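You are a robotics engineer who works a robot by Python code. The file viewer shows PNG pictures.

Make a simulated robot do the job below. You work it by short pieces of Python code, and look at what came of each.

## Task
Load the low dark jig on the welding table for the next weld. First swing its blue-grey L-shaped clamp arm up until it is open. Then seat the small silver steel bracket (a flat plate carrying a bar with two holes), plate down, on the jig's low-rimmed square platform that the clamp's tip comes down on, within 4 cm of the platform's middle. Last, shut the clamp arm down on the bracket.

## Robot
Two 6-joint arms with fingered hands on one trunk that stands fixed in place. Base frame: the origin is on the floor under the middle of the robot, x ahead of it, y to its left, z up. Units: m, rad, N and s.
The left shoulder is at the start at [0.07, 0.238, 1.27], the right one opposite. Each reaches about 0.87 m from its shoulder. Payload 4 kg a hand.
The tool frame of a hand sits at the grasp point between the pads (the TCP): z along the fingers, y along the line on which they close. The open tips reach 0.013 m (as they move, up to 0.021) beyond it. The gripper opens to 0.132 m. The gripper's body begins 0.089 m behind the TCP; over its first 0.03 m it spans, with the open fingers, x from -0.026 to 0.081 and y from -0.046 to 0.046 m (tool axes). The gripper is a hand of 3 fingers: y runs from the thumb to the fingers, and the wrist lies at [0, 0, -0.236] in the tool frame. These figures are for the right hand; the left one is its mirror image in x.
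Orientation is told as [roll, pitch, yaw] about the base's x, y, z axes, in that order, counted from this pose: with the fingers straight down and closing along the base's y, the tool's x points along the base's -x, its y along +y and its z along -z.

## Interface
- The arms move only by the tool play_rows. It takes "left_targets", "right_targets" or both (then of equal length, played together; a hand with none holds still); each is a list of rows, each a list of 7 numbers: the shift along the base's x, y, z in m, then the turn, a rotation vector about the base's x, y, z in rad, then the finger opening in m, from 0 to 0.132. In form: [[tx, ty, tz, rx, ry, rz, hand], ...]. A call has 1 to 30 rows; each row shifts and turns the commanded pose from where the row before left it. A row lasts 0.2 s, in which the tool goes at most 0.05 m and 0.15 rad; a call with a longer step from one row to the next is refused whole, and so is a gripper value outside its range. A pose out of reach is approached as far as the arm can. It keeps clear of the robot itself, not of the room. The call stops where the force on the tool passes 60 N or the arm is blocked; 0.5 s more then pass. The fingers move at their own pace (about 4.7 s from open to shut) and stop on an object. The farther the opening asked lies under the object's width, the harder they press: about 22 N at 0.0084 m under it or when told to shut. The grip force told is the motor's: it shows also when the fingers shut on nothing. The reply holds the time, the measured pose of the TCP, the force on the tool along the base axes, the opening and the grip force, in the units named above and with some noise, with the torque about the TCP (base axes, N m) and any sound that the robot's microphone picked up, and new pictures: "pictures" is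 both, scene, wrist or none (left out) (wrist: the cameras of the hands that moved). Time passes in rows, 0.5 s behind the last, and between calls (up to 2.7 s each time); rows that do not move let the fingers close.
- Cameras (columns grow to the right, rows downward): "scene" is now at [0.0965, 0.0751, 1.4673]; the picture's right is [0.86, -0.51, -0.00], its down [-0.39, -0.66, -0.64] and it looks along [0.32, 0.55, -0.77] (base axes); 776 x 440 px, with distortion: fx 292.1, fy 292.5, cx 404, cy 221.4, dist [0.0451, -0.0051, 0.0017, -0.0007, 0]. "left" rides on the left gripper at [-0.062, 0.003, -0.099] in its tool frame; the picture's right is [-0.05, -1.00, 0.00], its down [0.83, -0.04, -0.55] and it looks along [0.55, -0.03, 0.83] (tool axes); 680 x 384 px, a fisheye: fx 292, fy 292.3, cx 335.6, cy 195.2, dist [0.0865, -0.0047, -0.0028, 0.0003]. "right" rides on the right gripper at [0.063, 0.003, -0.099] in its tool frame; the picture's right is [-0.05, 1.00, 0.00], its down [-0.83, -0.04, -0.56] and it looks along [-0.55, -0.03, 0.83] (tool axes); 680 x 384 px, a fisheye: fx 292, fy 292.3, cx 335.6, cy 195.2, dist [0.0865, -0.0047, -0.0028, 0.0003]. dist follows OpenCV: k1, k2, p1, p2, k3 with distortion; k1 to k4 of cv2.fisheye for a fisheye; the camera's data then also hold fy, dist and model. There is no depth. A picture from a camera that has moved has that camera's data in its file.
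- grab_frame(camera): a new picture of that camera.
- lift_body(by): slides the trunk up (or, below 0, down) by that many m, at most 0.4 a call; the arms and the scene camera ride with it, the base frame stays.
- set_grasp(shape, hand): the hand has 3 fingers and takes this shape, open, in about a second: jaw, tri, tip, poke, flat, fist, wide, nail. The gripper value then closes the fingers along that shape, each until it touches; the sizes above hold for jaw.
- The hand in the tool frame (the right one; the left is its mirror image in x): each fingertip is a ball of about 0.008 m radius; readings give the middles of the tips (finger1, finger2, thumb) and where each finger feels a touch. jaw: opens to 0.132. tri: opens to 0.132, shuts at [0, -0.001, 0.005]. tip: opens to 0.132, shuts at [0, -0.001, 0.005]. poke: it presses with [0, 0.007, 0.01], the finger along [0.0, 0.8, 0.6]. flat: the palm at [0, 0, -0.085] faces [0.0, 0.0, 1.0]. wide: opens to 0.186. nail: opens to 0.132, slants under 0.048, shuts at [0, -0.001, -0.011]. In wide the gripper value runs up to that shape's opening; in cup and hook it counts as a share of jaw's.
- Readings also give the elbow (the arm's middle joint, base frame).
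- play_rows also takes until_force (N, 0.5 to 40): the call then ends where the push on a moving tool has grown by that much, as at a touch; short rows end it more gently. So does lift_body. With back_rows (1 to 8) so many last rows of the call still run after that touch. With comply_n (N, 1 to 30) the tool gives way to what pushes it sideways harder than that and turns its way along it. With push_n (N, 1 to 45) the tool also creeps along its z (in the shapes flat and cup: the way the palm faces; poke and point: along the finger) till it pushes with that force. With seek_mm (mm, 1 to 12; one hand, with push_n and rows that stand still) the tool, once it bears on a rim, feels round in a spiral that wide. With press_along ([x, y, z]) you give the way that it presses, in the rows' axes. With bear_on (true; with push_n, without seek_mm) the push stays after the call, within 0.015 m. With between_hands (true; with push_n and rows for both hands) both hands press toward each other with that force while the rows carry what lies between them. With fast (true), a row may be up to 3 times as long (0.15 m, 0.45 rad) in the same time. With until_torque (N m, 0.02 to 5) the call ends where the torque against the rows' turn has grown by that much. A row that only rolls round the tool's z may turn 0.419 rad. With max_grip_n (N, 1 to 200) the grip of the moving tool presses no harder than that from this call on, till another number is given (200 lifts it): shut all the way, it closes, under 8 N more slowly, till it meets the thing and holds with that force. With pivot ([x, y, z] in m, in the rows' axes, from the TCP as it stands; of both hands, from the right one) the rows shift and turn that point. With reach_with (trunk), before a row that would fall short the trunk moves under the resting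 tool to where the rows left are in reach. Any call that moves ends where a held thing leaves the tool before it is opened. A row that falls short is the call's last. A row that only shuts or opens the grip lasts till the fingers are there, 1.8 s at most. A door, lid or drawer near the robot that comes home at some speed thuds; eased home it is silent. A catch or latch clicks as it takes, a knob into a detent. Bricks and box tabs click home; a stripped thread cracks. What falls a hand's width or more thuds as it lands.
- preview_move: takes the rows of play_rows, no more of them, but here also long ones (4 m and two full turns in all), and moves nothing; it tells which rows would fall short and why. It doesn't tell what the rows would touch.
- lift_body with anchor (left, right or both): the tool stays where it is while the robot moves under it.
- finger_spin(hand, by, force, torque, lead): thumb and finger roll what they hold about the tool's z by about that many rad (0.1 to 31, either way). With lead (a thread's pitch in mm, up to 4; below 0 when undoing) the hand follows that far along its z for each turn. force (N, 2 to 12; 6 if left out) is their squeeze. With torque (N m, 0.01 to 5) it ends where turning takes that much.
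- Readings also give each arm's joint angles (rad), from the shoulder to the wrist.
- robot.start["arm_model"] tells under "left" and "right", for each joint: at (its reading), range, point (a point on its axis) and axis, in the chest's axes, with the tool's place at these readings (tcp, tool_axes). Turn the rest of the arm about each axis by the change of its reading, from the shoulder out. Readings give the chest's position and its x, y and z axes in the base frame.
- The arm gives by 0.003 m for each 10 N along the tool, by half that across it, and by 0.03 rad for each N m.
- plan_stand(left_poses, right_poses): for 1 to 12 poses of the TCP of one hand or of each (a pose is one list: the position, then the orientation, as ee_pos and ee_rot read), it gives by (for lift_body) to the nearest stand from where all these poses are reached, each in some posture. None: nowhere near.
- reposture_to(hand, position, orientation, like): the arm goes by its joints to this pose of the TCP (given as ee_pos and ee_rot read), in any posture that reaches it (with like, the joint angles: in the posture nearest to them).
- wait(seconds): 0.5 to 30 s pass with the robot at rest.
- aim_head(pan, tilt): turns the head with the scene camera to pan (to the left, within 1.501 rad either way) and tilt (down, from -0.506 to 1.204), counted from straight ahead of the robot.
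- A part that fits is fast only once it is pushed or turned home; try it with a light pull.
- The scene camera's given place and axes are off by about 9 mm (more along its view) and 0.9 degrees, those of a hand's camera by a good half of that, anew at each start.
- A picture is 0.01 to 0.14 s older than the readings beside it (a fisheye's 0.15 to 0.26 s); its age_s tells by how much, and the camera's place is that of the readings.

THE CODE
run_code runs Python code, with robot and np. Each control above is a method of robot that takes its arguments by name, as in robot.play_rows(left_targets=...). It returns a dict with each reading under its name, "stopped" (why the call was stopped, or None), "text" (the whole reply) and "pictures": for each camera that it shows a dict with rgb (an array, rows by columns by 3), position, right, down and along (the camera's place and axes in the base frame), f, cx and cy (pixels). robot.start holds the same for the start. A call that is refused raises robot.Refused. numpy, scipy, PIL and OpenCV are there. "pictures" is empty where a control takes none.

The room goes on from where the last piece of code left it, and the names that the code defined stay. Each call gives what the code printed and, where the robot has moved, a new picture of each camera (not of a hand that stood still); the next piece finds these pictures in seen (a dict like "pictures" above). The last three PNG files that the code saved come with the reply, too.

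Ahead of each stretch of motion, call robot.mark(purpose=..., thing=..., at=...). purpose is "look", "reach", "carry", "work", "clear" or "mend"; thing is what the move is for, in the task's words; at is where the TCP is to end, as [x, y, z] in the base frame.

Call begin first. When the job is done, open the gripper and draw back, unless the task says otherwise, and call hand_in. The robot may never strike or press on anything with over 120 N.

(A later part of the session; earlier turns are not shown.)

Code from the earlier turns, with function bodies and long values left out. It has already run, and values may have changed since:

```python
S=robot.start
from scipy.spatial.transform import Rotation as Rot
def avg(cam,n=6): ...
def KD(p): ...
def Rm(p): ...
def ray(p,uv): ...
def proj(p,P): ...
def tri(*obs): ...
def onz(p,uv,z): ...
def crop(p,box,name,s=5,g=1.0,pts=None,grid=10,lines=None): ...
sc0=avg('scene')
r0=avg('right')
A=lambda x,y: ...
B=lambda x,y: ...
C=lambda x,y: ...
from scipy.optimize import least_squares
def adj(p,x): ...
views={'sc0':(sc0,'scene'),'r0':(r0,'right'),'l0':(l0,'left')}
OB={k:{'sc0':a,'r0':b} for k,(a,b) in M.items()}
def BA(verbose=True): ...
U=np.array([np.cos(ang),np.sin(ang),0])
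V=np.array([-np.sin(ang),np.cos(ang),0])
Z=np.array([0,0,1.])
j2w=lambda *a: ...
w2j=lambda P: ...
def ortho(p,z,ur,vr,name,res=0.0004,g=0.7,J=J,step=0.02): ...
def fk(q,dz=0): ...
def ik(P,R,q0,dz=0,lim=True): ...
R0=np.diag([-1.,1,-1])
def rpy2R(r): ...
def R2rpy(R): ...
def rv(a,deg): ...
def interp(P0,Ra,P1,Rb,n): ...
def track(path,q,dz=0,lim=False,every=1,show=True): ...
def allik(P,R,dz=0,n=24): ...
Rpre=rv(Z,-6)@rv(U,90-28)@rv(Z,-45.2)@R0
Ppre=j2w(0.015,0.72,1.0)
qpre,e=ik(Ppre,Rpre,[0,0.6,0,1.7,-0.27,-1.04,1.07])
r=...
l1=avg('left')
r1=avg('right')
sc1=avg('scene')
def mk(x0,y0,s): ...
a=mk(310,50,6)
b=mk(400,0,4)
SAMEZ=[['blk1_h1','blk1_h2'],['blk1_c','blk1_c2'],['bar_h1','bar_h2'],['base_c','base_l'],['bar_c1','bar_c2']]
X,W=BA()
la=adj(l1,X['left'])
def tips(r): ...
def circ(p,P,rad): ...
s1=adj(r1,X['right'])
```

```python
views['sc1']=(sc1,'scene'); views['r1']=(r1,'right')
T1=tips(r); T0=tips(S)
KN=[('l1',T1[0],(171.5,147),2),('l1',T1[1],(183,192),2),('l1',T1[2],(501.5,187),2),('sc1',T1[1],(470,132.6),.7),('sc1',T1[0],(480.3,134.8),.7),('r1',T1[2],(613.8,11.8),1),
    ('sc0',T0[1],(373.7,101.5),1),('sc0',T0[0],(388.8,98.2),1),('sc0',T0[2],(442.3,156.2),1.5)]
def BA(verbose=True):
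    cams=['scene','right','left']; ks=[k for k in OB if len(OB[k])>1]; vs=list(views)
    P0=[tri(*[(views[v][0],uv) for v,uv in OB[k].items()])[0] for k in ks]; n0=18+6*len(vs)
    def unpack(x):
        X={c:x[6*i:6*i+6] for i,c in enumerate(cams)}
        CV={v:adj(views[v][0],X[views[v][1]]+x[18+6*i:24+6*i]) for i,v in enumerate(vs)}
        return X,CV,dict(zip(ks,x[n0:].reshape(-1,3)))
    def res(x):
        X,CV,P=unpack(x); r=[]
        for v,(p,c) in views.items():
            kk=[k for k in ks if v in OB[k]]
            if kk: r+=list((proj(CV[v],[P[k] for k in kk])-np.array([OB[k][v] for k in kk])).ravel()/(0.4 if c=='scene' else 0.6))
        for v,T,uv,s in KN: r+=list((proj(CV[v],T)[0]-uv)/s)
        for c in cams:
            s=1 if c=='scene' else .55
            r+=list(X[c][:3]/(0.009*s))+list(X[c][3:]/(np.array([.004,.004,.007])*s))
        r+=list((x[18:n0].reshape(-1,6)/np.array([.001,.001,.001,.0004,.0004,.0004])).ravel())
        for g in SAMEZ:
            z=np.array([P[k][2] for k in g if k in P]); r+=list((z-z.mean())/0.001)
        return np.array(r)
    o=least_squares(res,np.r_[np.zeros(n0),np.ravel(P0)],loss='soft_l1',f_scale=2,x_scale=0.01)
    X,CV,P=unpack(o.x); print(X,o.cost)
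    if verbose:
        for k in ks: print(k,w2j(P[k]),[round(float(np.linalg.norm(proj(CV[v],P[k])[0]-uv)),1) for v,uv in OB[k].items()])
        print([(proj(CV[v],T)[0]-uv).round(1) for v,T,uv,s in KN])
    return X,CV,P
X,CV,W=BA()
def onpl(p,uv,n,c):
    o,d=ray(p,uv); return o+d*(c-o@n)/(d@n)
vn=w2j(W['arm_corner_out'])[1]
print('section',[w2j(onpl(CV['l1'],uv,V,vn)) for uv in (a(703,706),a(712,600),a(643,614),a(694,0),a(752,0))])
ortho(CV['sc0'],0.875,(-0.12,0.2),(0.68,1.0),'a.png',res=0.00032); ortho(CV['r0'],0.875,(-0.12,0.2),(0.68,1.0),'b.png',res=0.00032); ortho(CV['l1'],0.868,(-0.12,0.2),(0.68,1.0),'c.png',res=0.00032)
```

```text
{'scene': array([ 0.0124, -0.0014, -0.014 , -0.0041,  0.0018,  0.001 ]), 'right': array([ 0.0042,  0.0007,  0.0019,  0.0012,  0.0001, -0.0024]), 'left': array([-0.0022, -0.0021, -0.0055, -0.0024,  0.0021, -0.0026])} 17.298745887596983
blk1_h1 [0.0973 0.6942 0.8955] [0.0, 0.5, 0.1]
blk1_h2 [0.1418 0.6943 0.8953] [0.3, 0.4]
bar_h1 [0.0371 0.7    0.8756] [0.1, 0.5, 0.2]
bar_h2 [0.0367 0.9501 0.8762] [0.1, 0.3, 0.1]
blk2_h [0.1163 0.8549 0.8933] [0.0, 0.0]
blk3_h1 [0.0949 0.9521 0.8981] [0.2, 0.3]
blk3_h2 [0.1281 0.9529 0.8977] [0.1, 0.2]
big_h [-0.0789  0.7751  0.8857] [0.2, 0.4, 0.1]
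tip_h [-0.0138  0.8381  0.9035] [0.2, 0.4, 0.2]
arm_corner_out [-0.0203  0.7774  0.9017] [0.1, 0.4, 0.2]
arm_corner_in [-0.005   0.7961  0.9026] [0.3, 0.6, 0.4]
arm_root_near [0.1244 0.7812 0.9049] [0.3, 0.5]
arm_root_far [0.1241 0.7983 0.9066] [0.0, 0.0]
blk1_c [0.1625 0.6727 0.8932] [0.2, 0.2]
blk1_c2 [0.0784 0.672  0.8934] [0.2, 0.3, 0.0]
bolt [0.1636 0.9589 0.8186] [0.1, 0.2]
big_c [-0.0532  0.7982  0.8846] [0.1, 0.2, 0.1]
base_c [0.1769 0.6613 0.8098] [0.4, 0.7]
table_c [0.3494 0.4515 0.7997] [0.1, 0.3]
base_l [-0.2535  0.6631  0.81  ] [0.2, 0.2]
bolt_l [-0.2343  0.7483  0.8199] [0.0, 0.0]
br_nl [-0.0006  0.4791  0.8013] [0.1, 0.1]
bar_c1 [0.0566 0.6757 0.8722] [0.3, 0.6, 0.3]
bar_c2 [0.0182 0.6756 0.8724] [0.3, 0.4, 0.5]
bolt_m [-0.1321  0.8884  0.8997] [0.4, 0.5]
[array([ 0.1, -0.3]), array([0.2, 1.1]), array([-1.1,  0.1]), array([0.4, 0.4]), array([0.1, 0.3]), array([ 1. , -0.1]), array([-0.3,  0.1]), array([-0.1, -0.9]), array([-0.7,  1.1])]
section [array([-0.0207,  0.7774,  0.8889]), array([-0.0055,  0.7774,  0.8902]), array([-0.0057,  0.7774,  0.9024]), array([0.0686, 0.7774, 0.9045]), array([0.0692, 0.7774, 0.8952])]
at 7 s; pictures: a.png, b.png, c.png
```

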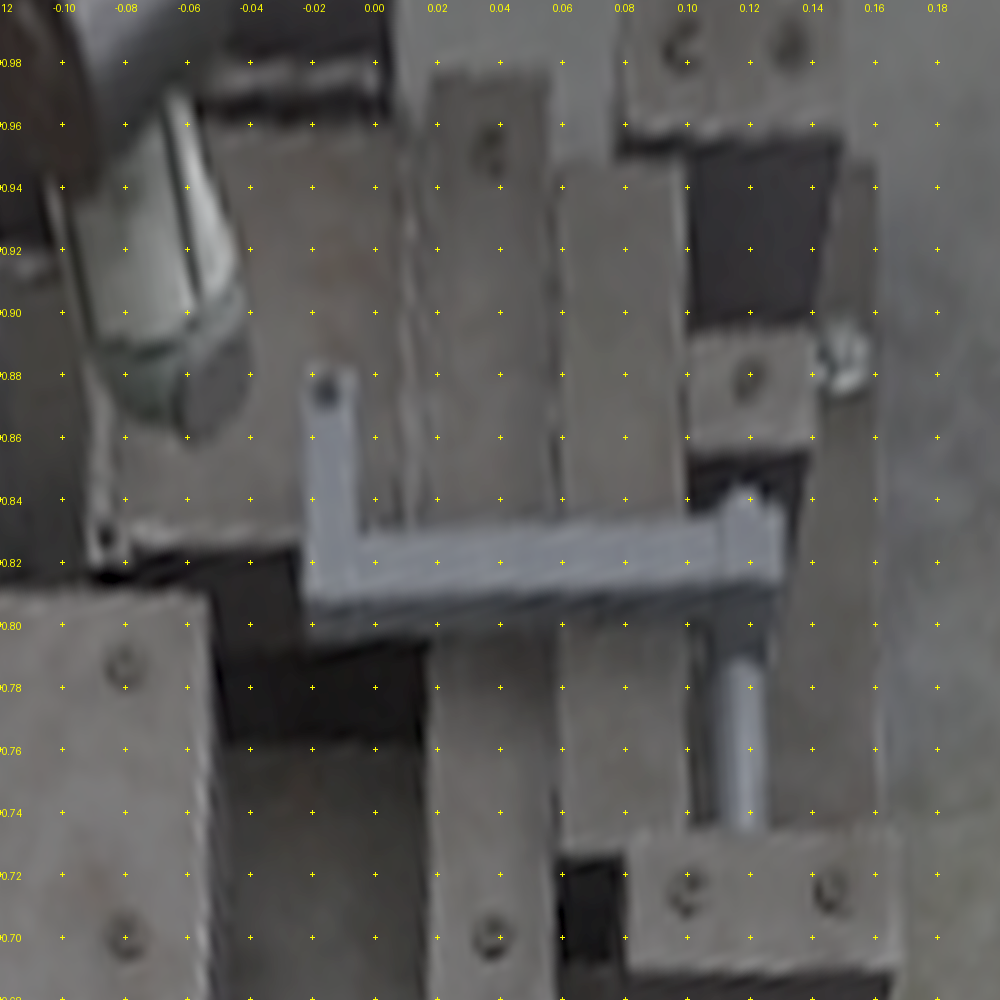

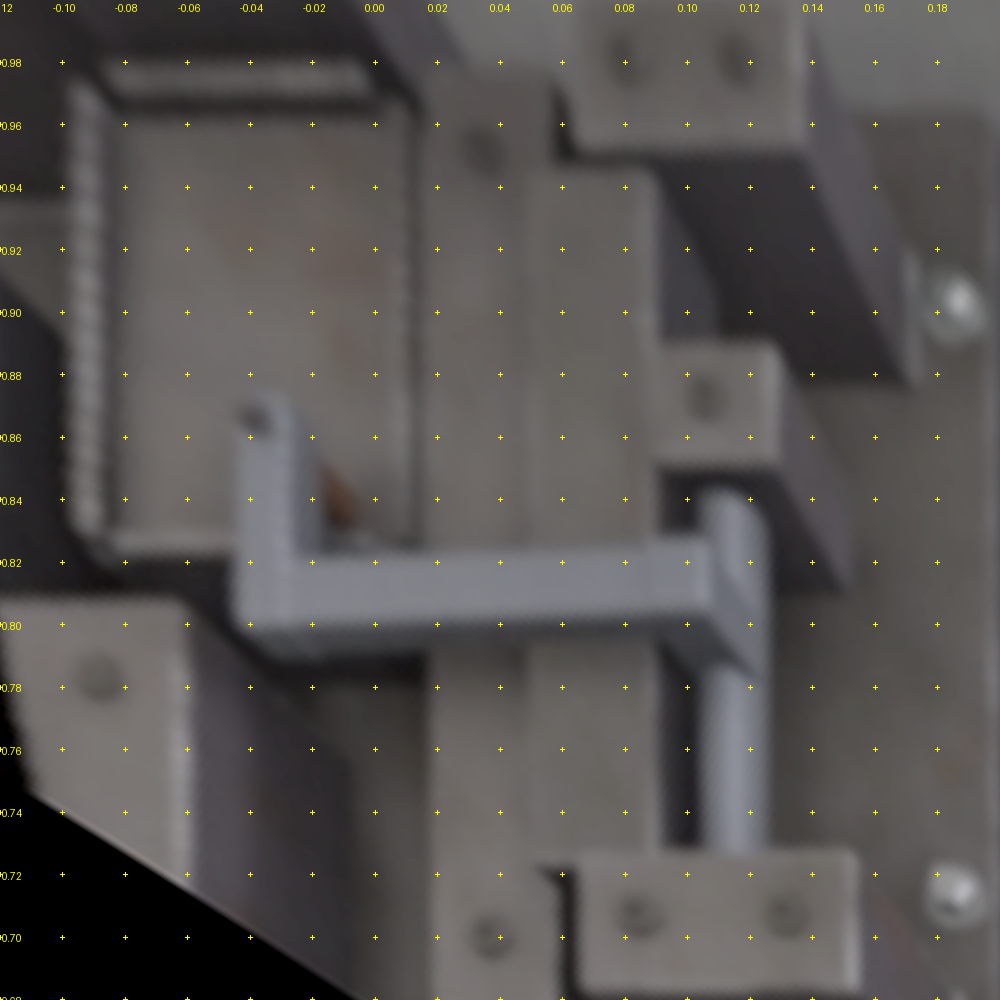

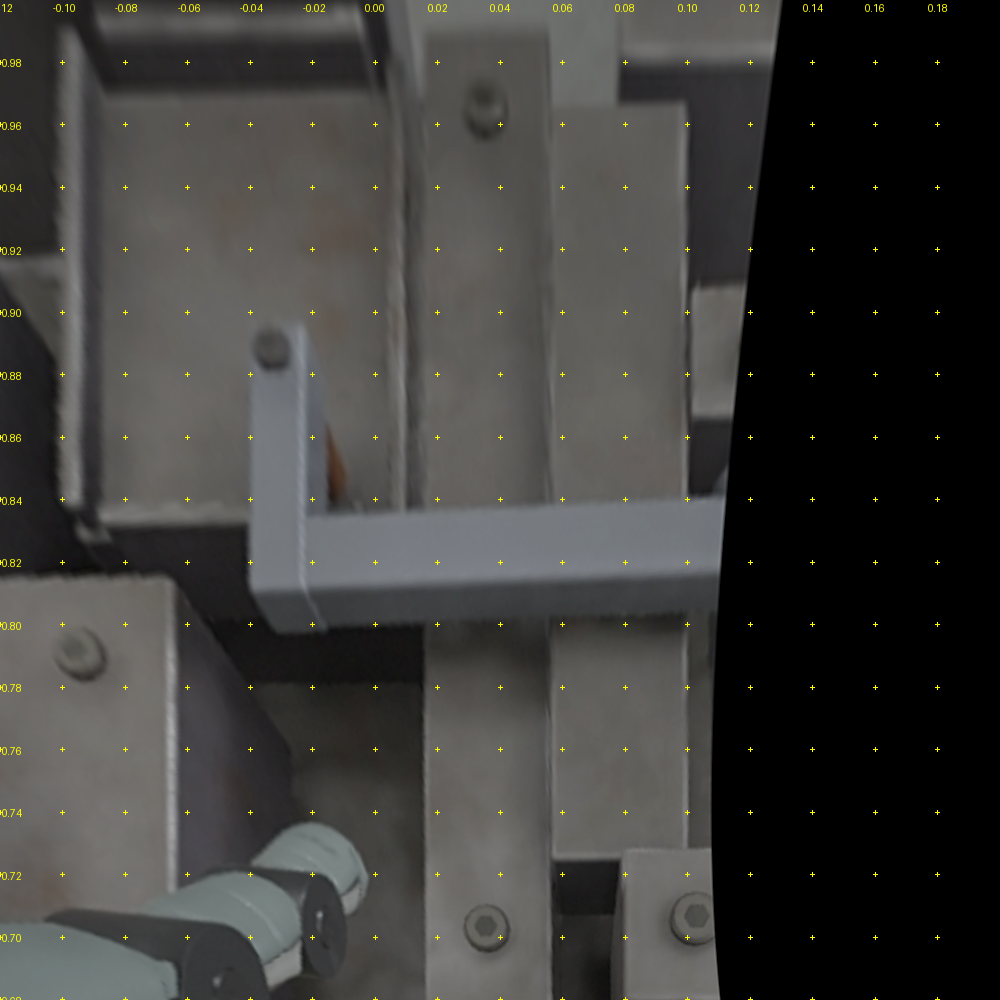

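```python
H=j2w(0.1175,0.787,0.880)
Rg=rv(Z,-11)@rv(U,90-25)@rv(Z,-45.2)@R0
Pg=j2w(-0.003,0.788,0.8965)-0.0045*Rg[:,2]
CMD=[Ppre.copy(),Rpre.copy()]
def meas(r): return np.array(r['left_ee_pos']),rpy2R(r['left_ee_rot'])
def rows_of(path,w):
    P,R=CMD; out=[]; w=np.broadcast_to(w,(len(path),))
    for (p,q),wi in zip(path,w):
        out.append([*map(float,p-P),*map(float,Rot.from_matrix(q@R.T).as_rotvec()),float(wi)]); P,R=p,q
    return out
def report(r):
    P,R=meas(r)
    print('stopped',r['stopped'],'| P(j)',w2j(P),'err',w2j(P-CMD[0]),'rot err',w2j(Rot.from_matrix(R@CMD[1].T).as_rotvec()))
    print('F(j)',w2j(r['left_contact_force']).round(1),'T(j)',w2j(r['left_ft_torque']).round(2),'w',r['left_width'],'grip',r['left_finger_force'],'q',r['left_joint angles'])
    for l in r['text'].split('\n'):
        if not l.startswith(('right_','left_ee','left_contact','left_ft','left_width','left_finger_force','left_joint','left_shape','left_elbow','chest axes','head','trunk')): print('  ',l)
def play(path,w,**kw):
    global r
    r=robot.play_rows(left_targets=rows_of(path,w),**kw)
    CMD[:]=path[-1] if not r['stopped'] else meas(r)
    report(r); return r
def ease(n): s=np.arange(1,n+1)/n; return s*s*(3-2*s)
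def bez(pts,s):
    pts=[np.array(p) for p in pts]
    while len(pts)>1: pts=[a*(1-s)+b*s for a,b in zip(pts,pts[1:])]
    return pts[0]
def slerp(Ra,Rb,s): return Rot.from_rotvec(Rot.from_matrix(Rb@Ra.T).as_rotvec()*np.clip(s,0,1)).as_matrix()@Ra
Pso=Pg-0.04*Rg[:,2]
path=[(bez([Ppre,Pso+0.035*Z-0.025*V,Pso],s),slerp(Rpre,Rg,s)) for s in ease(16)]
track(path,np.array(r['left_joint angles']),every=3)
print(robot.preview_move(left_targets=rows_of(path,0.04))['text'])
robot.mark(purpose='reach',thing='clamp arm',at=Pg.tolist())
play(path,0.04)
l2=avg('left',3); c=adj(l2,X['left'])
crop(c,(220,40,500,300),'a.png',4,0.65,lines=[circ(c,P,0.008) for P in tips(r)],pts=proj(c,[W[k] for k in ('tip_h','arm_corner_out','arm_corner_in','big_c','big_h','bar_h2')]),grid=20)
```

```text
0 [-0.16  0.84  0.    2.15 -0.11 -1.3   1.14] 0.0 elbow [-0.29  0.38  1.06]
3 [-0.21  0.87  0.    2.13 -0.12 -1.23  1.19] 0.0 elbow [-0.3   0.38  1.06]
6 [-0.27  0.89  0.    2.08 -0.17 -1.13  1.25] 0.0 elbow [-0.31  0.37  1.07]
9 [-0.3   0.87  0.    2.01 -0.22 -1.02  1.27] 0.0 elbow [-0.32  0.37  1.06]
12 [-0.3   0.84  0.    1.94 -0.25 -0.93  1.27] 0.0 elbow [-0.31  0.36  1.06]
15 [-0.29  0.82  0.    1.91 -0.27 -0.89  1.26] 0.0 elbow [-0.31  0.36  1.05]
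every row is in reach
left fingertips at the last pose, as now bent (base frame): [[0.56, 0.545, 0.98], [0.547, 0.565, 0.98], [0.5, 0.519, 0.846]]
stopped None | P(j) [-0.0112  0.7486  0.9157] err [-0.0005  0.0002  0.0004] rot err [-0.0044  0.0008  0.0029]
F(j) [ 0.  -0.3  0.4] T(j) [0.   0.   0.02] w 0.0388 grip 0.1 q [-0.302, 0.834, 0.0, 1.93, -0.262, -0.909, 1.272]
   time: 10.5
   left_fingertips: [[-0.0118, 0.0286, 0.0047], [0.0122, 0.0287, 0.0055], [0.0003, -0.03, 0.005]]
   left joints allow a turn about the tool's z of: [4.189, -1.745]
   chest position: [0.0032, 0.0024, 1.2708]
at 11 s; pictures: scene, left, a.png
```

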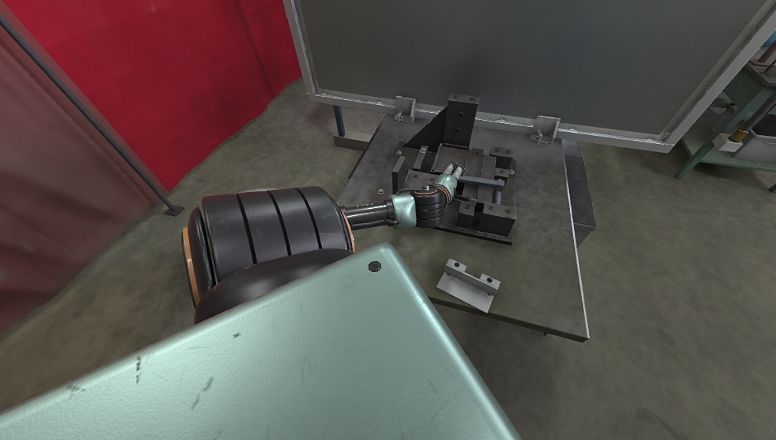

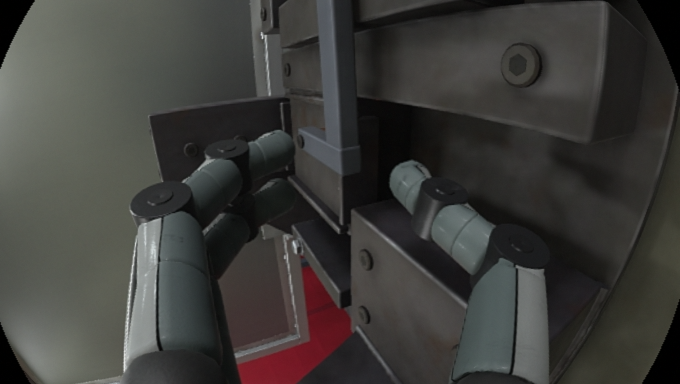

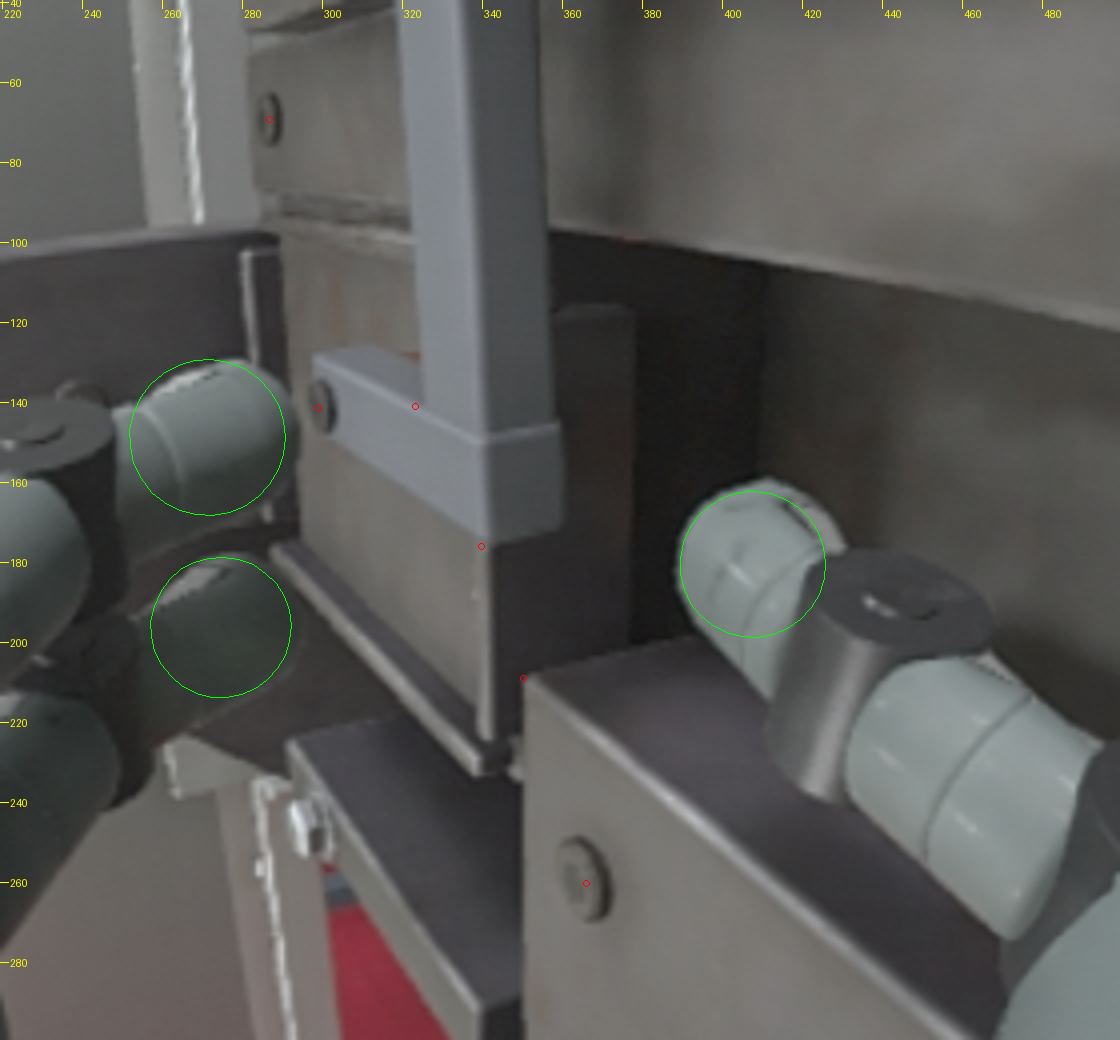

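```python
Pg=j2w(-0.0025,0.787,0.8965)-0.005*Rg[:,2]
P0=CMD[0].copy()
play([(P0+(Pg-P0)*s,Rg) for s in ease(7)],[0.04,0.04,0.04,0.03,0.03,0.03,0.03],until_force=8)
if not r['stopped']:
    play([(Pg,Rg)]*2,0.0,max_grip_n=14)
print([w2j(t) for t in tips(r)])
crop(avg('right',3),(500,0,680,160),'a.png',5,0.7,grid=20)
```

```text
stopped None | P(j) [-0.004   0.7826  0.9004] err [-0.0006  0.0001  0.0018] rot err [-0.004   0.0028  0.0029]
F(j) [ 0.4 -0.5 -0.5] T(j) [-0.01  0.03  0.  ] w 0.03 grip 0.1 q [-0.178, 0.749, 0.0, 1.773, -0.244, -0.813, 1.159]
   time: 12.7
   left_fingertips: [[-0.0123, 0.0229, 0.0051], [0.0125, 0.0228, 0.0052], [0.0003, -0.0242, 0.0033]]
   left joints allow a turn about the tool's z of: [4.014, -1.745]
   chest position: [0.0037, 0.0016, 1.2701]
stopped None | P(j) [-0.0039  0.783   0.9006] err [-0.0005  0.0005  0.002 ] rot err [-0.0024  0.0005  0.0029]
F(j) [0.1 0.2 0.2] T(j) [ 0.06 -0.06  0.  ] w 0.0154 grip 14.1 q [-0.178, 0.749, 0.0, 1.772, -0.248, -0.812, 1.161]
   time: 14.5
   left_mean force: [0.36, 0.08, 0.16]
   left_fingertips: [[-0.0123, 0.0103, 0.0038], [0.0118, 0.01, 0.0041], [0.0002, -0.0174, 0.0036]]
   left_touch: [[-0.0119, 0.005, 0.007], [0.0115, 0.0051, 0.0073], [0.0013, -0.0119, 0.002]]
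   left joints allow a turn about the tool's z of: [4.014, -1.745]
   chest position: [0.0039, 0.0018, 1.2701]
[array([0.0097, 0.7884, 0.9083]), array([-0.014 ,  0.7931,  0.9079]), array([-0.0048,  0.779 ,  0.8833])]
at 15 s; pictures: scene, left, a.png
```

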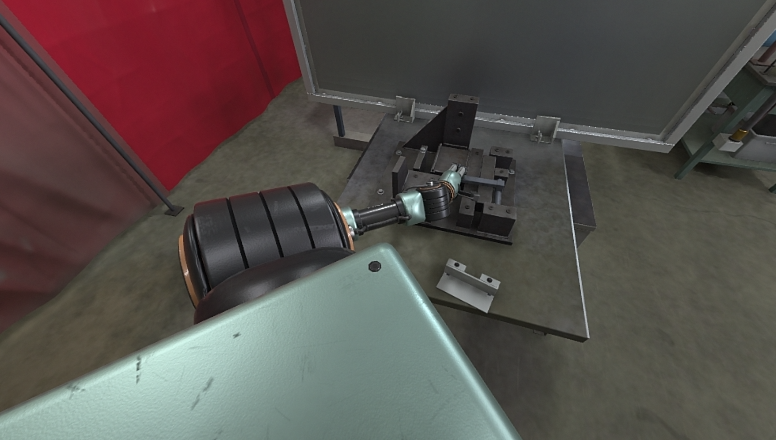

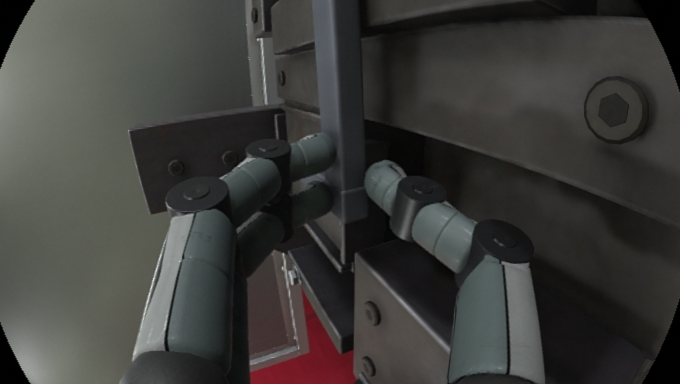

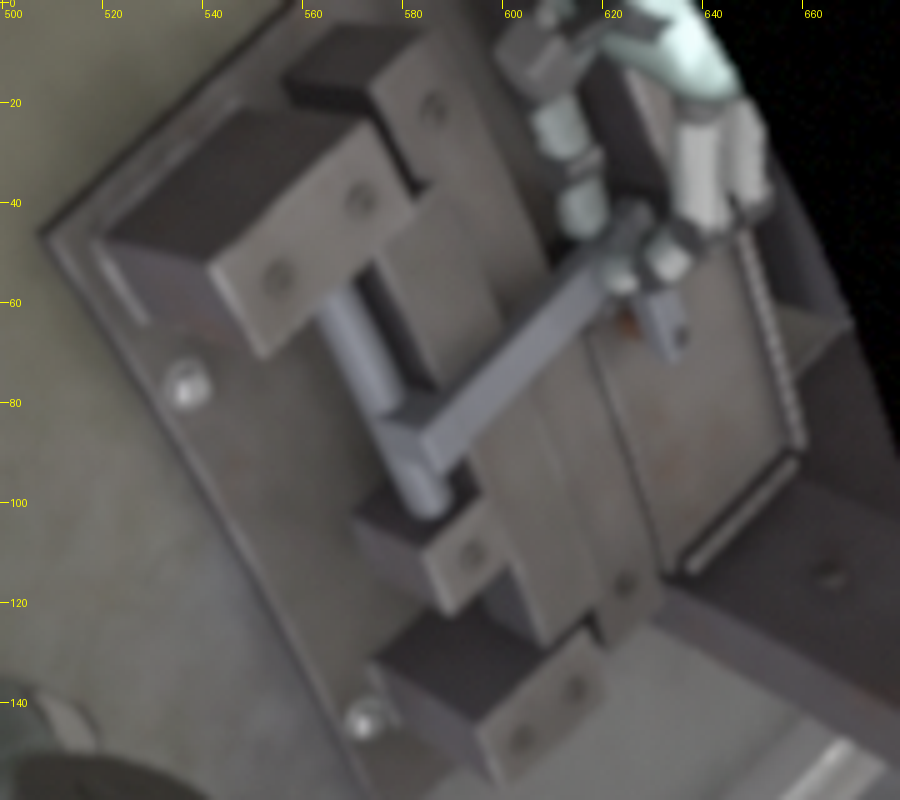

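```python
CMD[0]=meas(r)[0]; PG,RG=CMD[0].copy(),CMD[1].copy()
arc=lambda a:(H+rv(V,a)@(PG-H),rv(V,a)@RG)
print(robot.preview_move(left_targets=rows_of([arc(a) for a in range(5,121,5)],0.0))['text'])
robot.mark(purpose='work',thing='clamp arm',at=arc(90)[0].tolist())
play([arc(a) for a in np.arange(2.5,45.1,2.5)],0.0,until_force=12)
crop(avg('right',3),(500,0,680,160),'a.png',5,0.7,grid=20)
```

```text
every row is in reach
left fingertips at the last pose, as now bent (base frame): [[0.697, 0.416, 0.958], [0.709, 0.411, 0.978], [0.68, 0.419, 0.982]]
stopped stopped in row 4 (left hand): the force on the tool changed by as much as was asked; the commanded pose now lies on the row's line, as far along as the tool got | P(j) [-0.0016  0.7758  0.9061] err [0. 0. 0.] rot err [0. 0. 0.]
F(j) [ 2.2 -5.2 -6.7] T(j) [-0.06 -0.06  0.03] w 0.0121 grip 9.5 q [-0.159, 0.733, 0.0, 1.803, -0.229, -0.888, 1.045]
   time: 15.8
   left_fingertips: [[-0.0125, 0.0055, 0.0033], [0.0119, 0.0033, 0.0012], [0.001, -0.0129, 0.0026]]
   left_touch: [-, [0.0114, -0.0034, 0.0052], [0.0044, -0.0132, 0.0084]]
   left joints allow a turn about the tool's z of: [4.014, -1.92]
   chest position: [0.0026, 0.0011, 1.2704]
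   stopped in row 4 (left hand): the force on the tool changed by as much as was asked; the commanded pose now lies on the row's line, as far along as the tool got
at 16 s; pictures: scene, left, a.png
```

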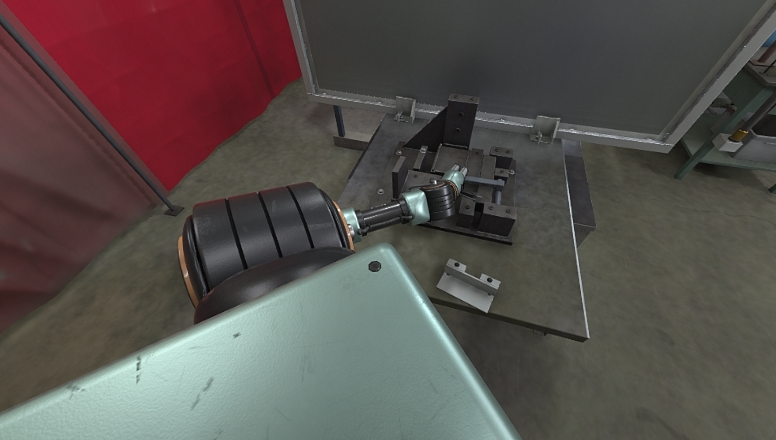

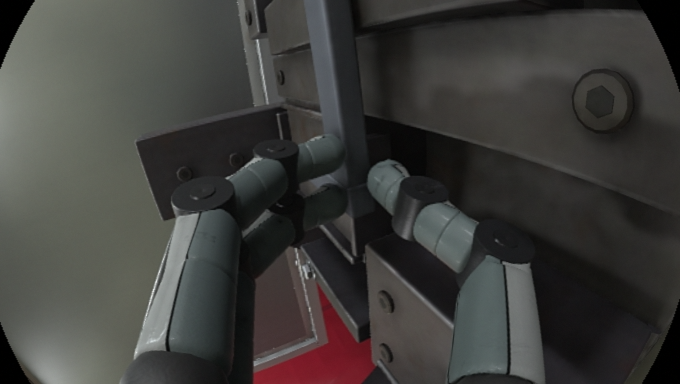

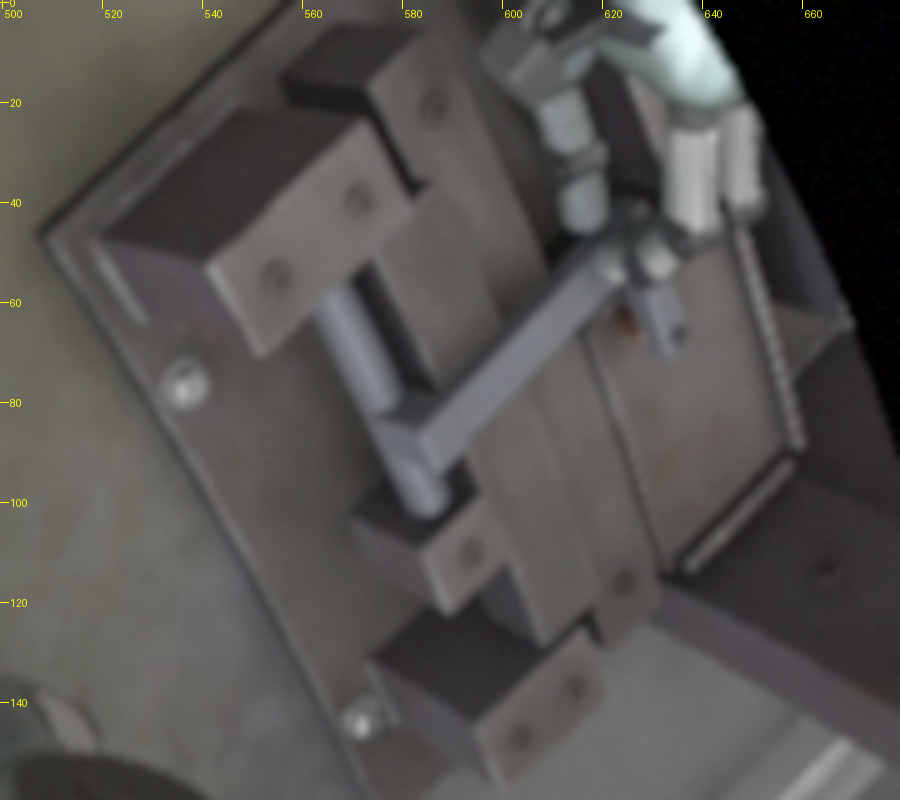

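```python
print([w2j(t) for t in tips(r)], np.degrees(w2j(Rot.from_matrix(meas(r)[1]@RG.T).as_rotvec())))
def armlines(c,a):
    f=lambda *p:H+rv(V,a)@(j2w(*p)-H)
    L=[[(-0.0203,0.7774,0.9017),(0.1244,0.7795,0.9049)],[(-0.0203,0.7774,0.9017),(-0.0205,0.843,0.9017)],[(-0.0203,0.7774,0.9017),(-0.0207,0.7774,0.8889)],[(-0.0055,0.7774,0.8902),(-0.0207,0.7774,0.8889)],[(-0.0057,0.7774,0.9024),(-0.0057,0.843,0.9024)]]
    return [proj(c,np.linspace(f(*p),f(*q),10)) for p,q in L]
l3=avg('left',3); c=adj(l3,X['left'])
crop(c,(240,20,460,280),'a.png',4,0.6,lines=armlines(c,0),pts=proj(c,[W[k] for k in ('big_c','big_h','bar_h2')]),grid=20)
c=adj(avg('right',4),X['right']); crop(c,(560,10,670,120),'b.png',8,0.6,lines=armlines(c,0),pts=proj(c,[W[k] for k in ('tip_h','blk2_h','bar_h1','bar_h2')]))
c=adj(avg('scene',4),X['scene']); crop(c,(420,130,530,230),'c.png',8,0.6,lines=armlines(c,0),pts=proj(c,[W[k] for k in ('tip_h','blk2_h','bar_h1','bar_h2')]))
```

```text
[array([0.0119, 0.7786, 0.9085]), array([-0.0126,  0.7805,  0.9095]), array([-0.0043,  0.7728,  0.8935])] [-0.5749  4.9577 -0.0587]
at 16 s; pictures: a.png, b.png, c.png
```

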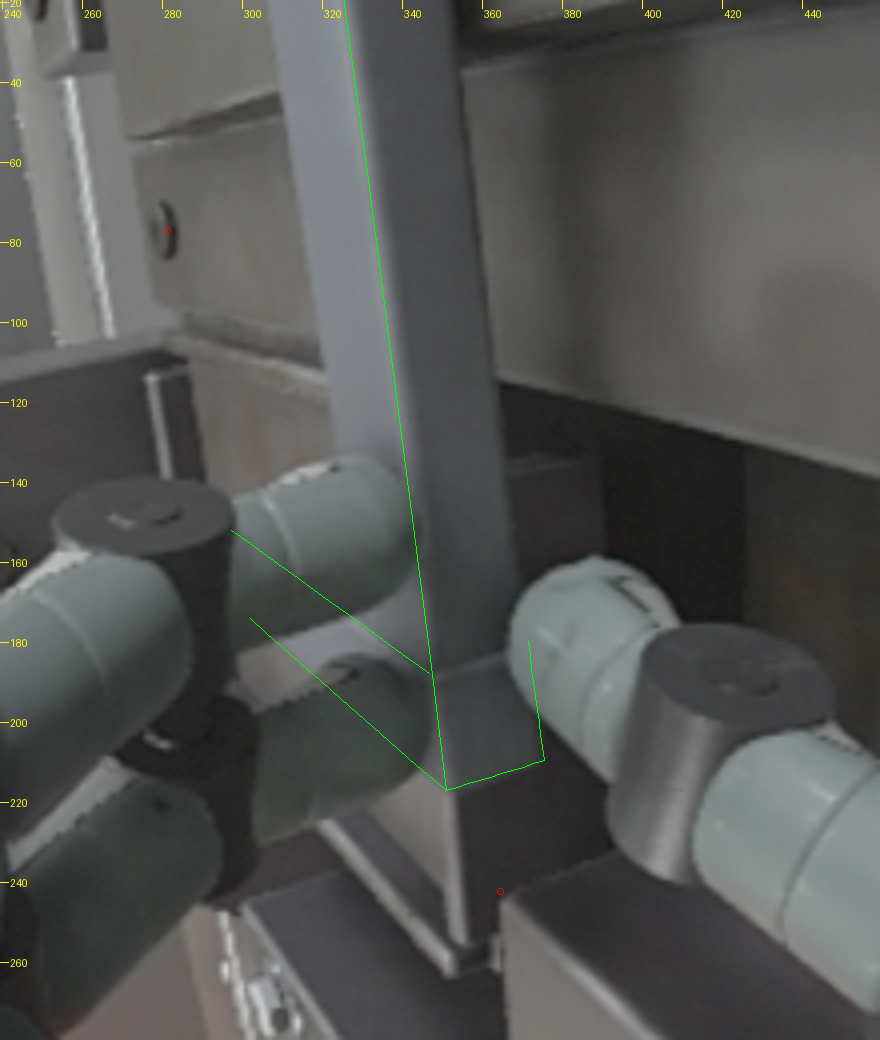

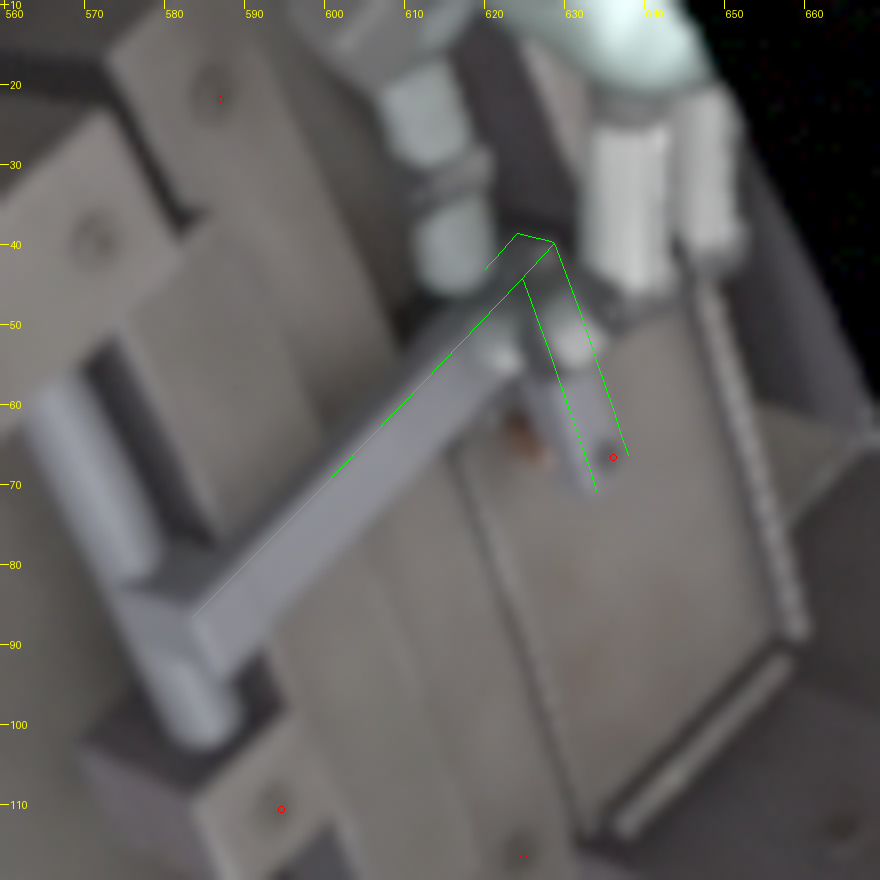

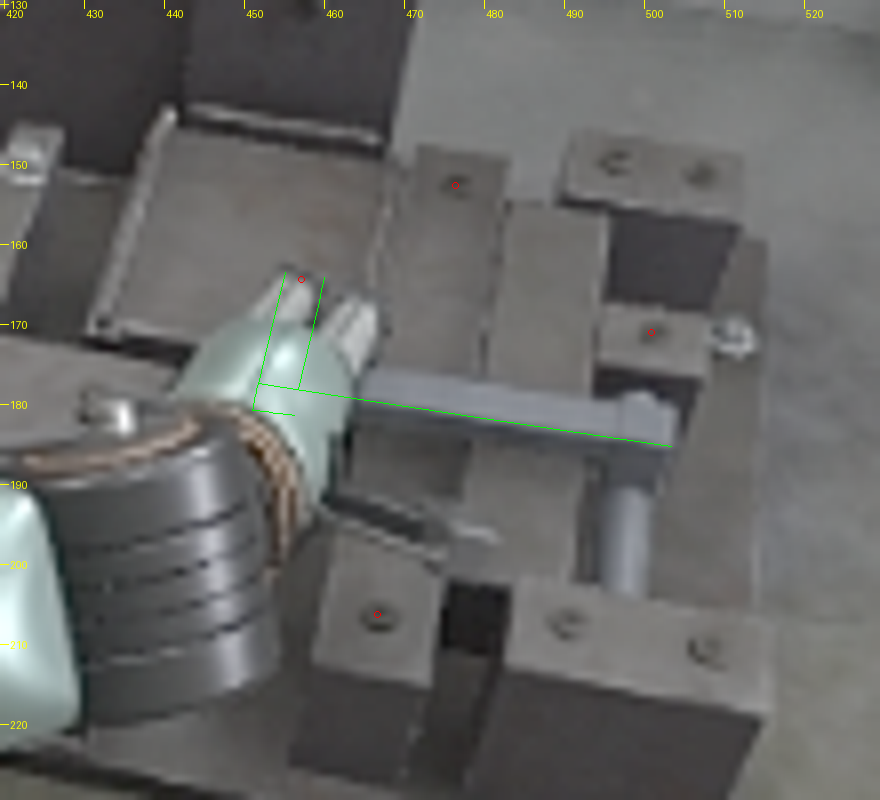

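```python
Rg=rv(Z,-11)@rv(U,90-22)@rv(Z,-45.2)@R0
Pg=j2w(-0.004,0.7915,0.8965)-0.004*Rg[:,2]
robot.mark(purpose='mend',thing='clamp arm',at=Pg.tolist())
P0,Ra=CMD
path=[(P0,Ra)]+[(bez([P0,P0-0.008*Z,Pg],s),slerp(Ra,Rg,s)) for s in ease(6)]
play(path,0.034,max_grip_n=25)
```

```text
stopped None | P(j) [-0.0057  0.7938  0.898 ] err [-0.001   0.0059  0.    ] rot err [ 0.0016 -0.0034 -0.0001]
F(j) [-0.6 -0.1 -1. ] T(j) [-0.01 -0.02 -0.03] w 0.0335 grip 0.1 q [-0.166, 0.724, 0.0, 1.714, -0.351, -0.737, 1.222]
   time: 19.2
   left_fingertips: [[-0.0122, 0.0241, 0.0054], [0.0122, 0.0253, 0.0048], [0.0002, -0.0264, 0.0039]]
   left joints allow a turn about the tool's z of: [4.189, -1.745]
   chest position: [0.0035, 0.0005, 1.2706]
at 19 s; pictures: scene, left
```

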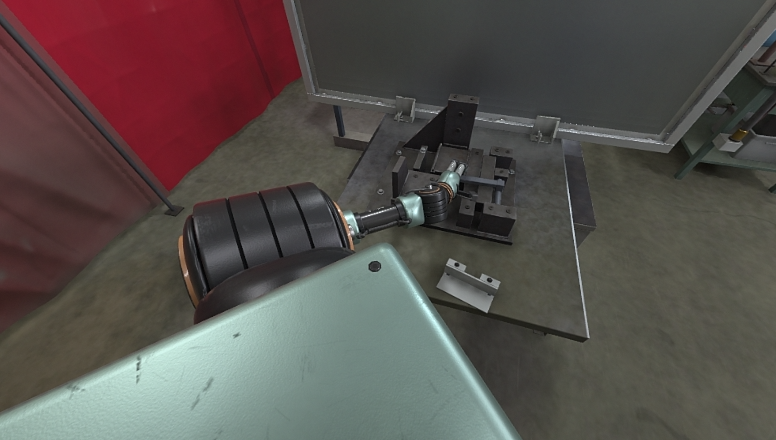

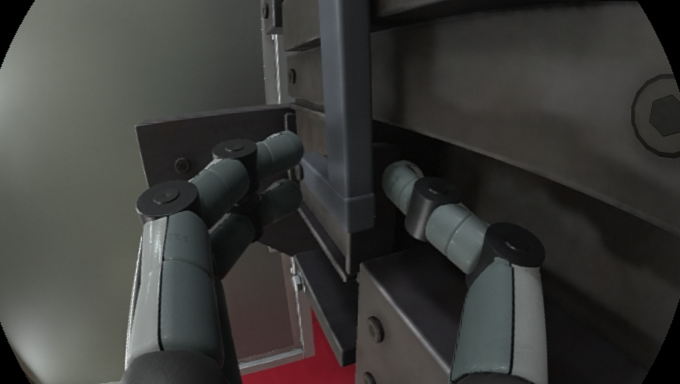

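```python
CMD[0]=meas(r)[0]; P0=CMD[0].copy(); Pg=Pg+0.0005*V
play([(P0+(Pg-P0)*0.5,Rg),(Pg,Rg),(Pg,Rg),(Pg,Rg),(Pg,Rg),(Pg,Rg)],0.0)
print([w2j(t) for t in tips(r)])
```

```text
stopped None | P(j) [-0.0039  0.7877  0.8964] err [ 0.0008 -0.0007 -0.0016] rot err [ 0.003  -0.0067  0.0019]
F(j) [1.6 0.9 0.2] T(j) [ 0.12 -0.06 -0.01] w 0.0119 grip 22.2 q [-0.176, 0.716, 0.0, 1.73, -0.367, -0.745, 1.23]
   time: 21.4
   left_mean force: [0.28, 0.13, 0.21]
   left_fingertips: [[-0.0126, 0.0118, 0.0048], [0.0115, 0.0128, 0.0044], [-0.0003, -0.0141, 0.0037]]
   left_touch: [[-0.0125, 0.0069, 0.0065], [0.0106, 0.0082, 0.0065], [0.001, -0.0091, 0.0009]]
   left joints allow a turn about the tool's z of: [4.189, -1.745]
   chest position: [0.0037, 0.0024, 1.2695]
[array([0.0101, 0.794 , 0.9057]), array([-0.0136,  0.7986,  0.9066]), array([-0.0038,  0.7859,  0.8819])]
at 21 s; pictures: scene, left
```

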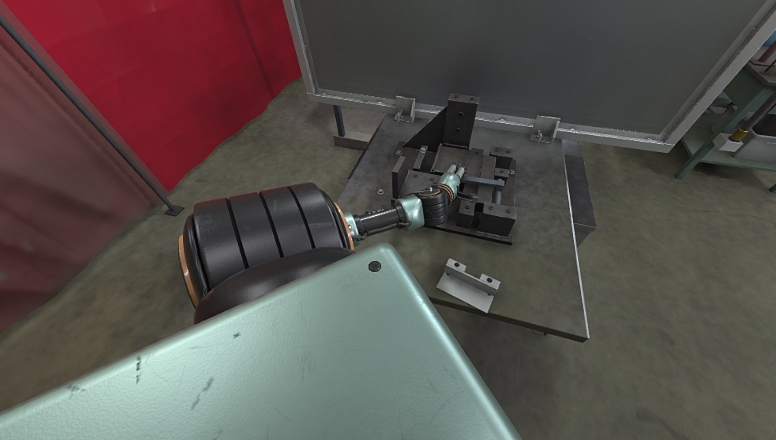

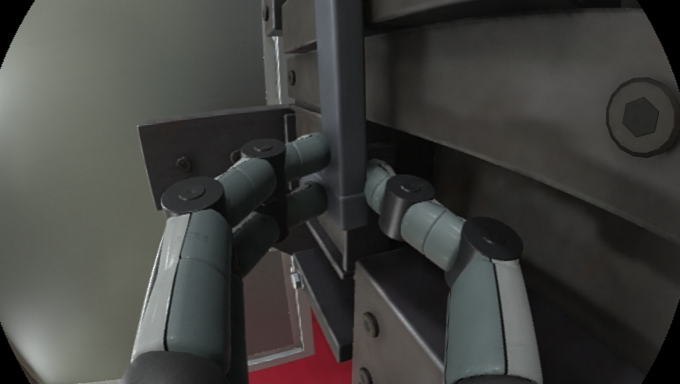

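```python
PG,RG=CMD[0].copy(),CMD[1].copy()
robot.mark(purpose='work',thing='clamp arm',at=arc(90)[0].tolist())
play([arc(a) for a in np.arange(1.25,15.1,1.25)],0.0,until_force=25)
def ang_now(): return np.degrees(w2j(Rot.from_matrix(meas(r)[1]@RG.T).as_rotvec()))
print([w2j(t) for t in tips(r)],ang_now())
c=adj(avg('right',4),X['right']); crop(c,(540,0,670,120),'b.png',7,0.6,lines=armlines(c,ang_now()[1]),pts=proj(c,[W[k] for k in ('tip_h','blk2_h','bar_h1','bar_h2')]))
```

```text
stopped stopped in row 7 (left hand): the force on the tool changed by as much as was asked; the commanded pose now lies on the row's line, as far along as the tool got | P(j) [-0.0025  0.7879  0.9054] err [0. 0. 0.] rot err [0. 0. 0.]
F(j) [ -0.6  -1.4 -15. ] T(j) [ 0.23 -0.18 -0.02] w 0.0115 grip 22.1 q [-0.148, 0.696, 0.0, 1.759, -0.347, -0.831, 1.065]
   time: 23.4
   left_fingertips: [[-0.0123, 0.0062, 0.0021], [0.0119, 0.0017, 0.0011], [0.0003, -0.0221, 0.0062]]
   left_touch: [[-0.0145, 0.0017, 0.0096], [0.0078, -0.0017, 0.0082], [0.0014, -0.0181, -0.0002]]
   left joints allow a turn about the tool's z of: [4.014, -1.92]
   chest position: [0.0048, 0.0034, 1.2699]
   stopped in row 7 (left hand): the force on the tool changed by as much as was asked; the commanded pose now lies on the row's line, as far along as the tool got
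[array([0.0109, 0.7896, 0.9088]), array([-0.0136,  0.7918,  0.908 ]), array([-0.006 ,  0.7856,  0.8828])] [ 0.5461  6.8992 -0.1313]
at 23 s; pictures: scene, left, b.png
```

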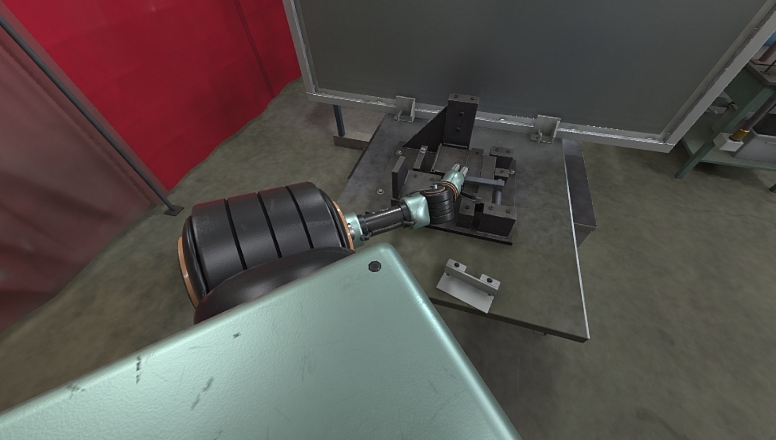

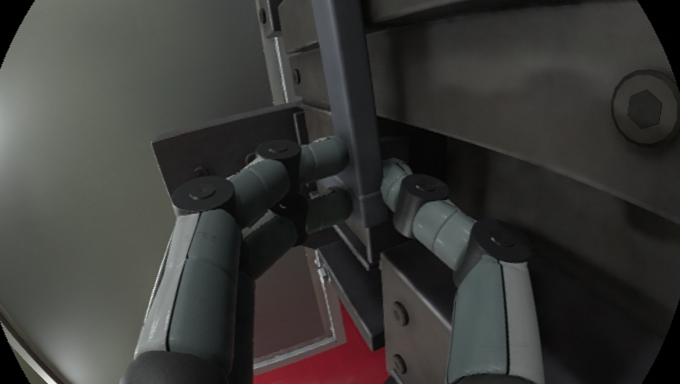

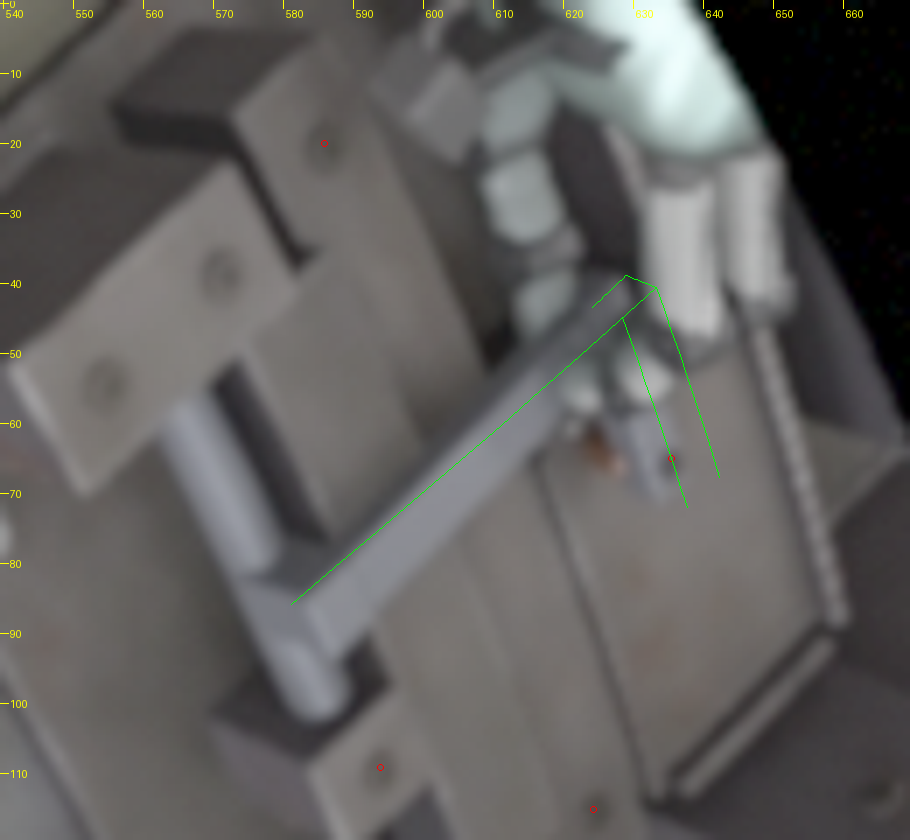

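```python
print(r['text'])
l4=avg('left',4); c=adj(l4,X['left'])
crop(c,(220,0,480,280),'a.png',4,0.55,lines=armlines(c,0),pts=proj(c,[W[k] for k in ('big_c','big_h','bar_h2')]),grid=20)
c=adj(avg('scene',6),X['scene']); crop(c,(440,140,530,240),'c.png',10,0.6,lines=armlines(c,0),pts=proj(c,[W[k] for k in ('tip_h','blk2_h','bar_h1','bar_h2')]))
g=robot.grab_frame(camera='left'); print(g['text'])
```

```text
time: 23.4
left_ee_pos: [0.5573, 0.5569, 0.9054]
left_ee_rot: [1.173, 0.12, -0.984]
left_contact_force: [-1.4, -0.6, -15.0]
left_ft_torque: [0.04, -0.29, -0.02]
left_width: 0.0115
left_finger_force: 22.1
left_shape: jaw
left_fingertips: [[-0.0123, 0.0062, 0.0021], [0.0119, 0.0017, 0.0011], [0.0003, -0.0221, 0.0062]]
left_touch: [[-0.0145, 0.0017, 0.0096], [0.0078, -0.0017, 0.0082], [0.0014, -0.0181, -0.0002]]
left_joint angles: [-0.148, 0.696, 0.0, 1.759, -0.347, -0.831, 1.065]
left_elbow: [0.0619, 0.4427, 1.0221]
right_ee_pos: [0.619, 0.0055, 1.2645]
right_ee_rot: [-0.003, 0.002, -0.001]
right_contact_force: [0.6, -0.2, 0.9]
right_ft_torque: [0.0, -0.05, -0.04]
right_width: 0.1319
right_finger_force: 0.1
right_shape: jaw
right_fingertips: [[0.0115, 0.0739, 0.005], [-0.0123, 0.0742, 0.0043], [-0.0004, -0.0748, 0.0037]]
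right_joint angles: [1.902, -0.386, 0.0, 0.14, 0.136, -2.016, -1.145]
right_elbow: [0.3422, -0.1164, 1.3973]
left joints allow a turn about the tool's z of: [4.014, -1.92]
trunk travel left (down, up): [-0.716, 0.224]
chest position: [0.0048, 0.0034, 1.2699]
chest axes: [[1.0, 0.0, -0.004], [0.0, 1.0, -0.003], [0.004, 0.003, 1.0]]
head pan, tilt: [1.035, 0.88]
stopped in row 7 (left hand): the force on the tool changed by as much as was asked; the commanded pose now lies on the row's line, as far along as the tool got
taken
at 23 s; pictures: a.png, c.png
```

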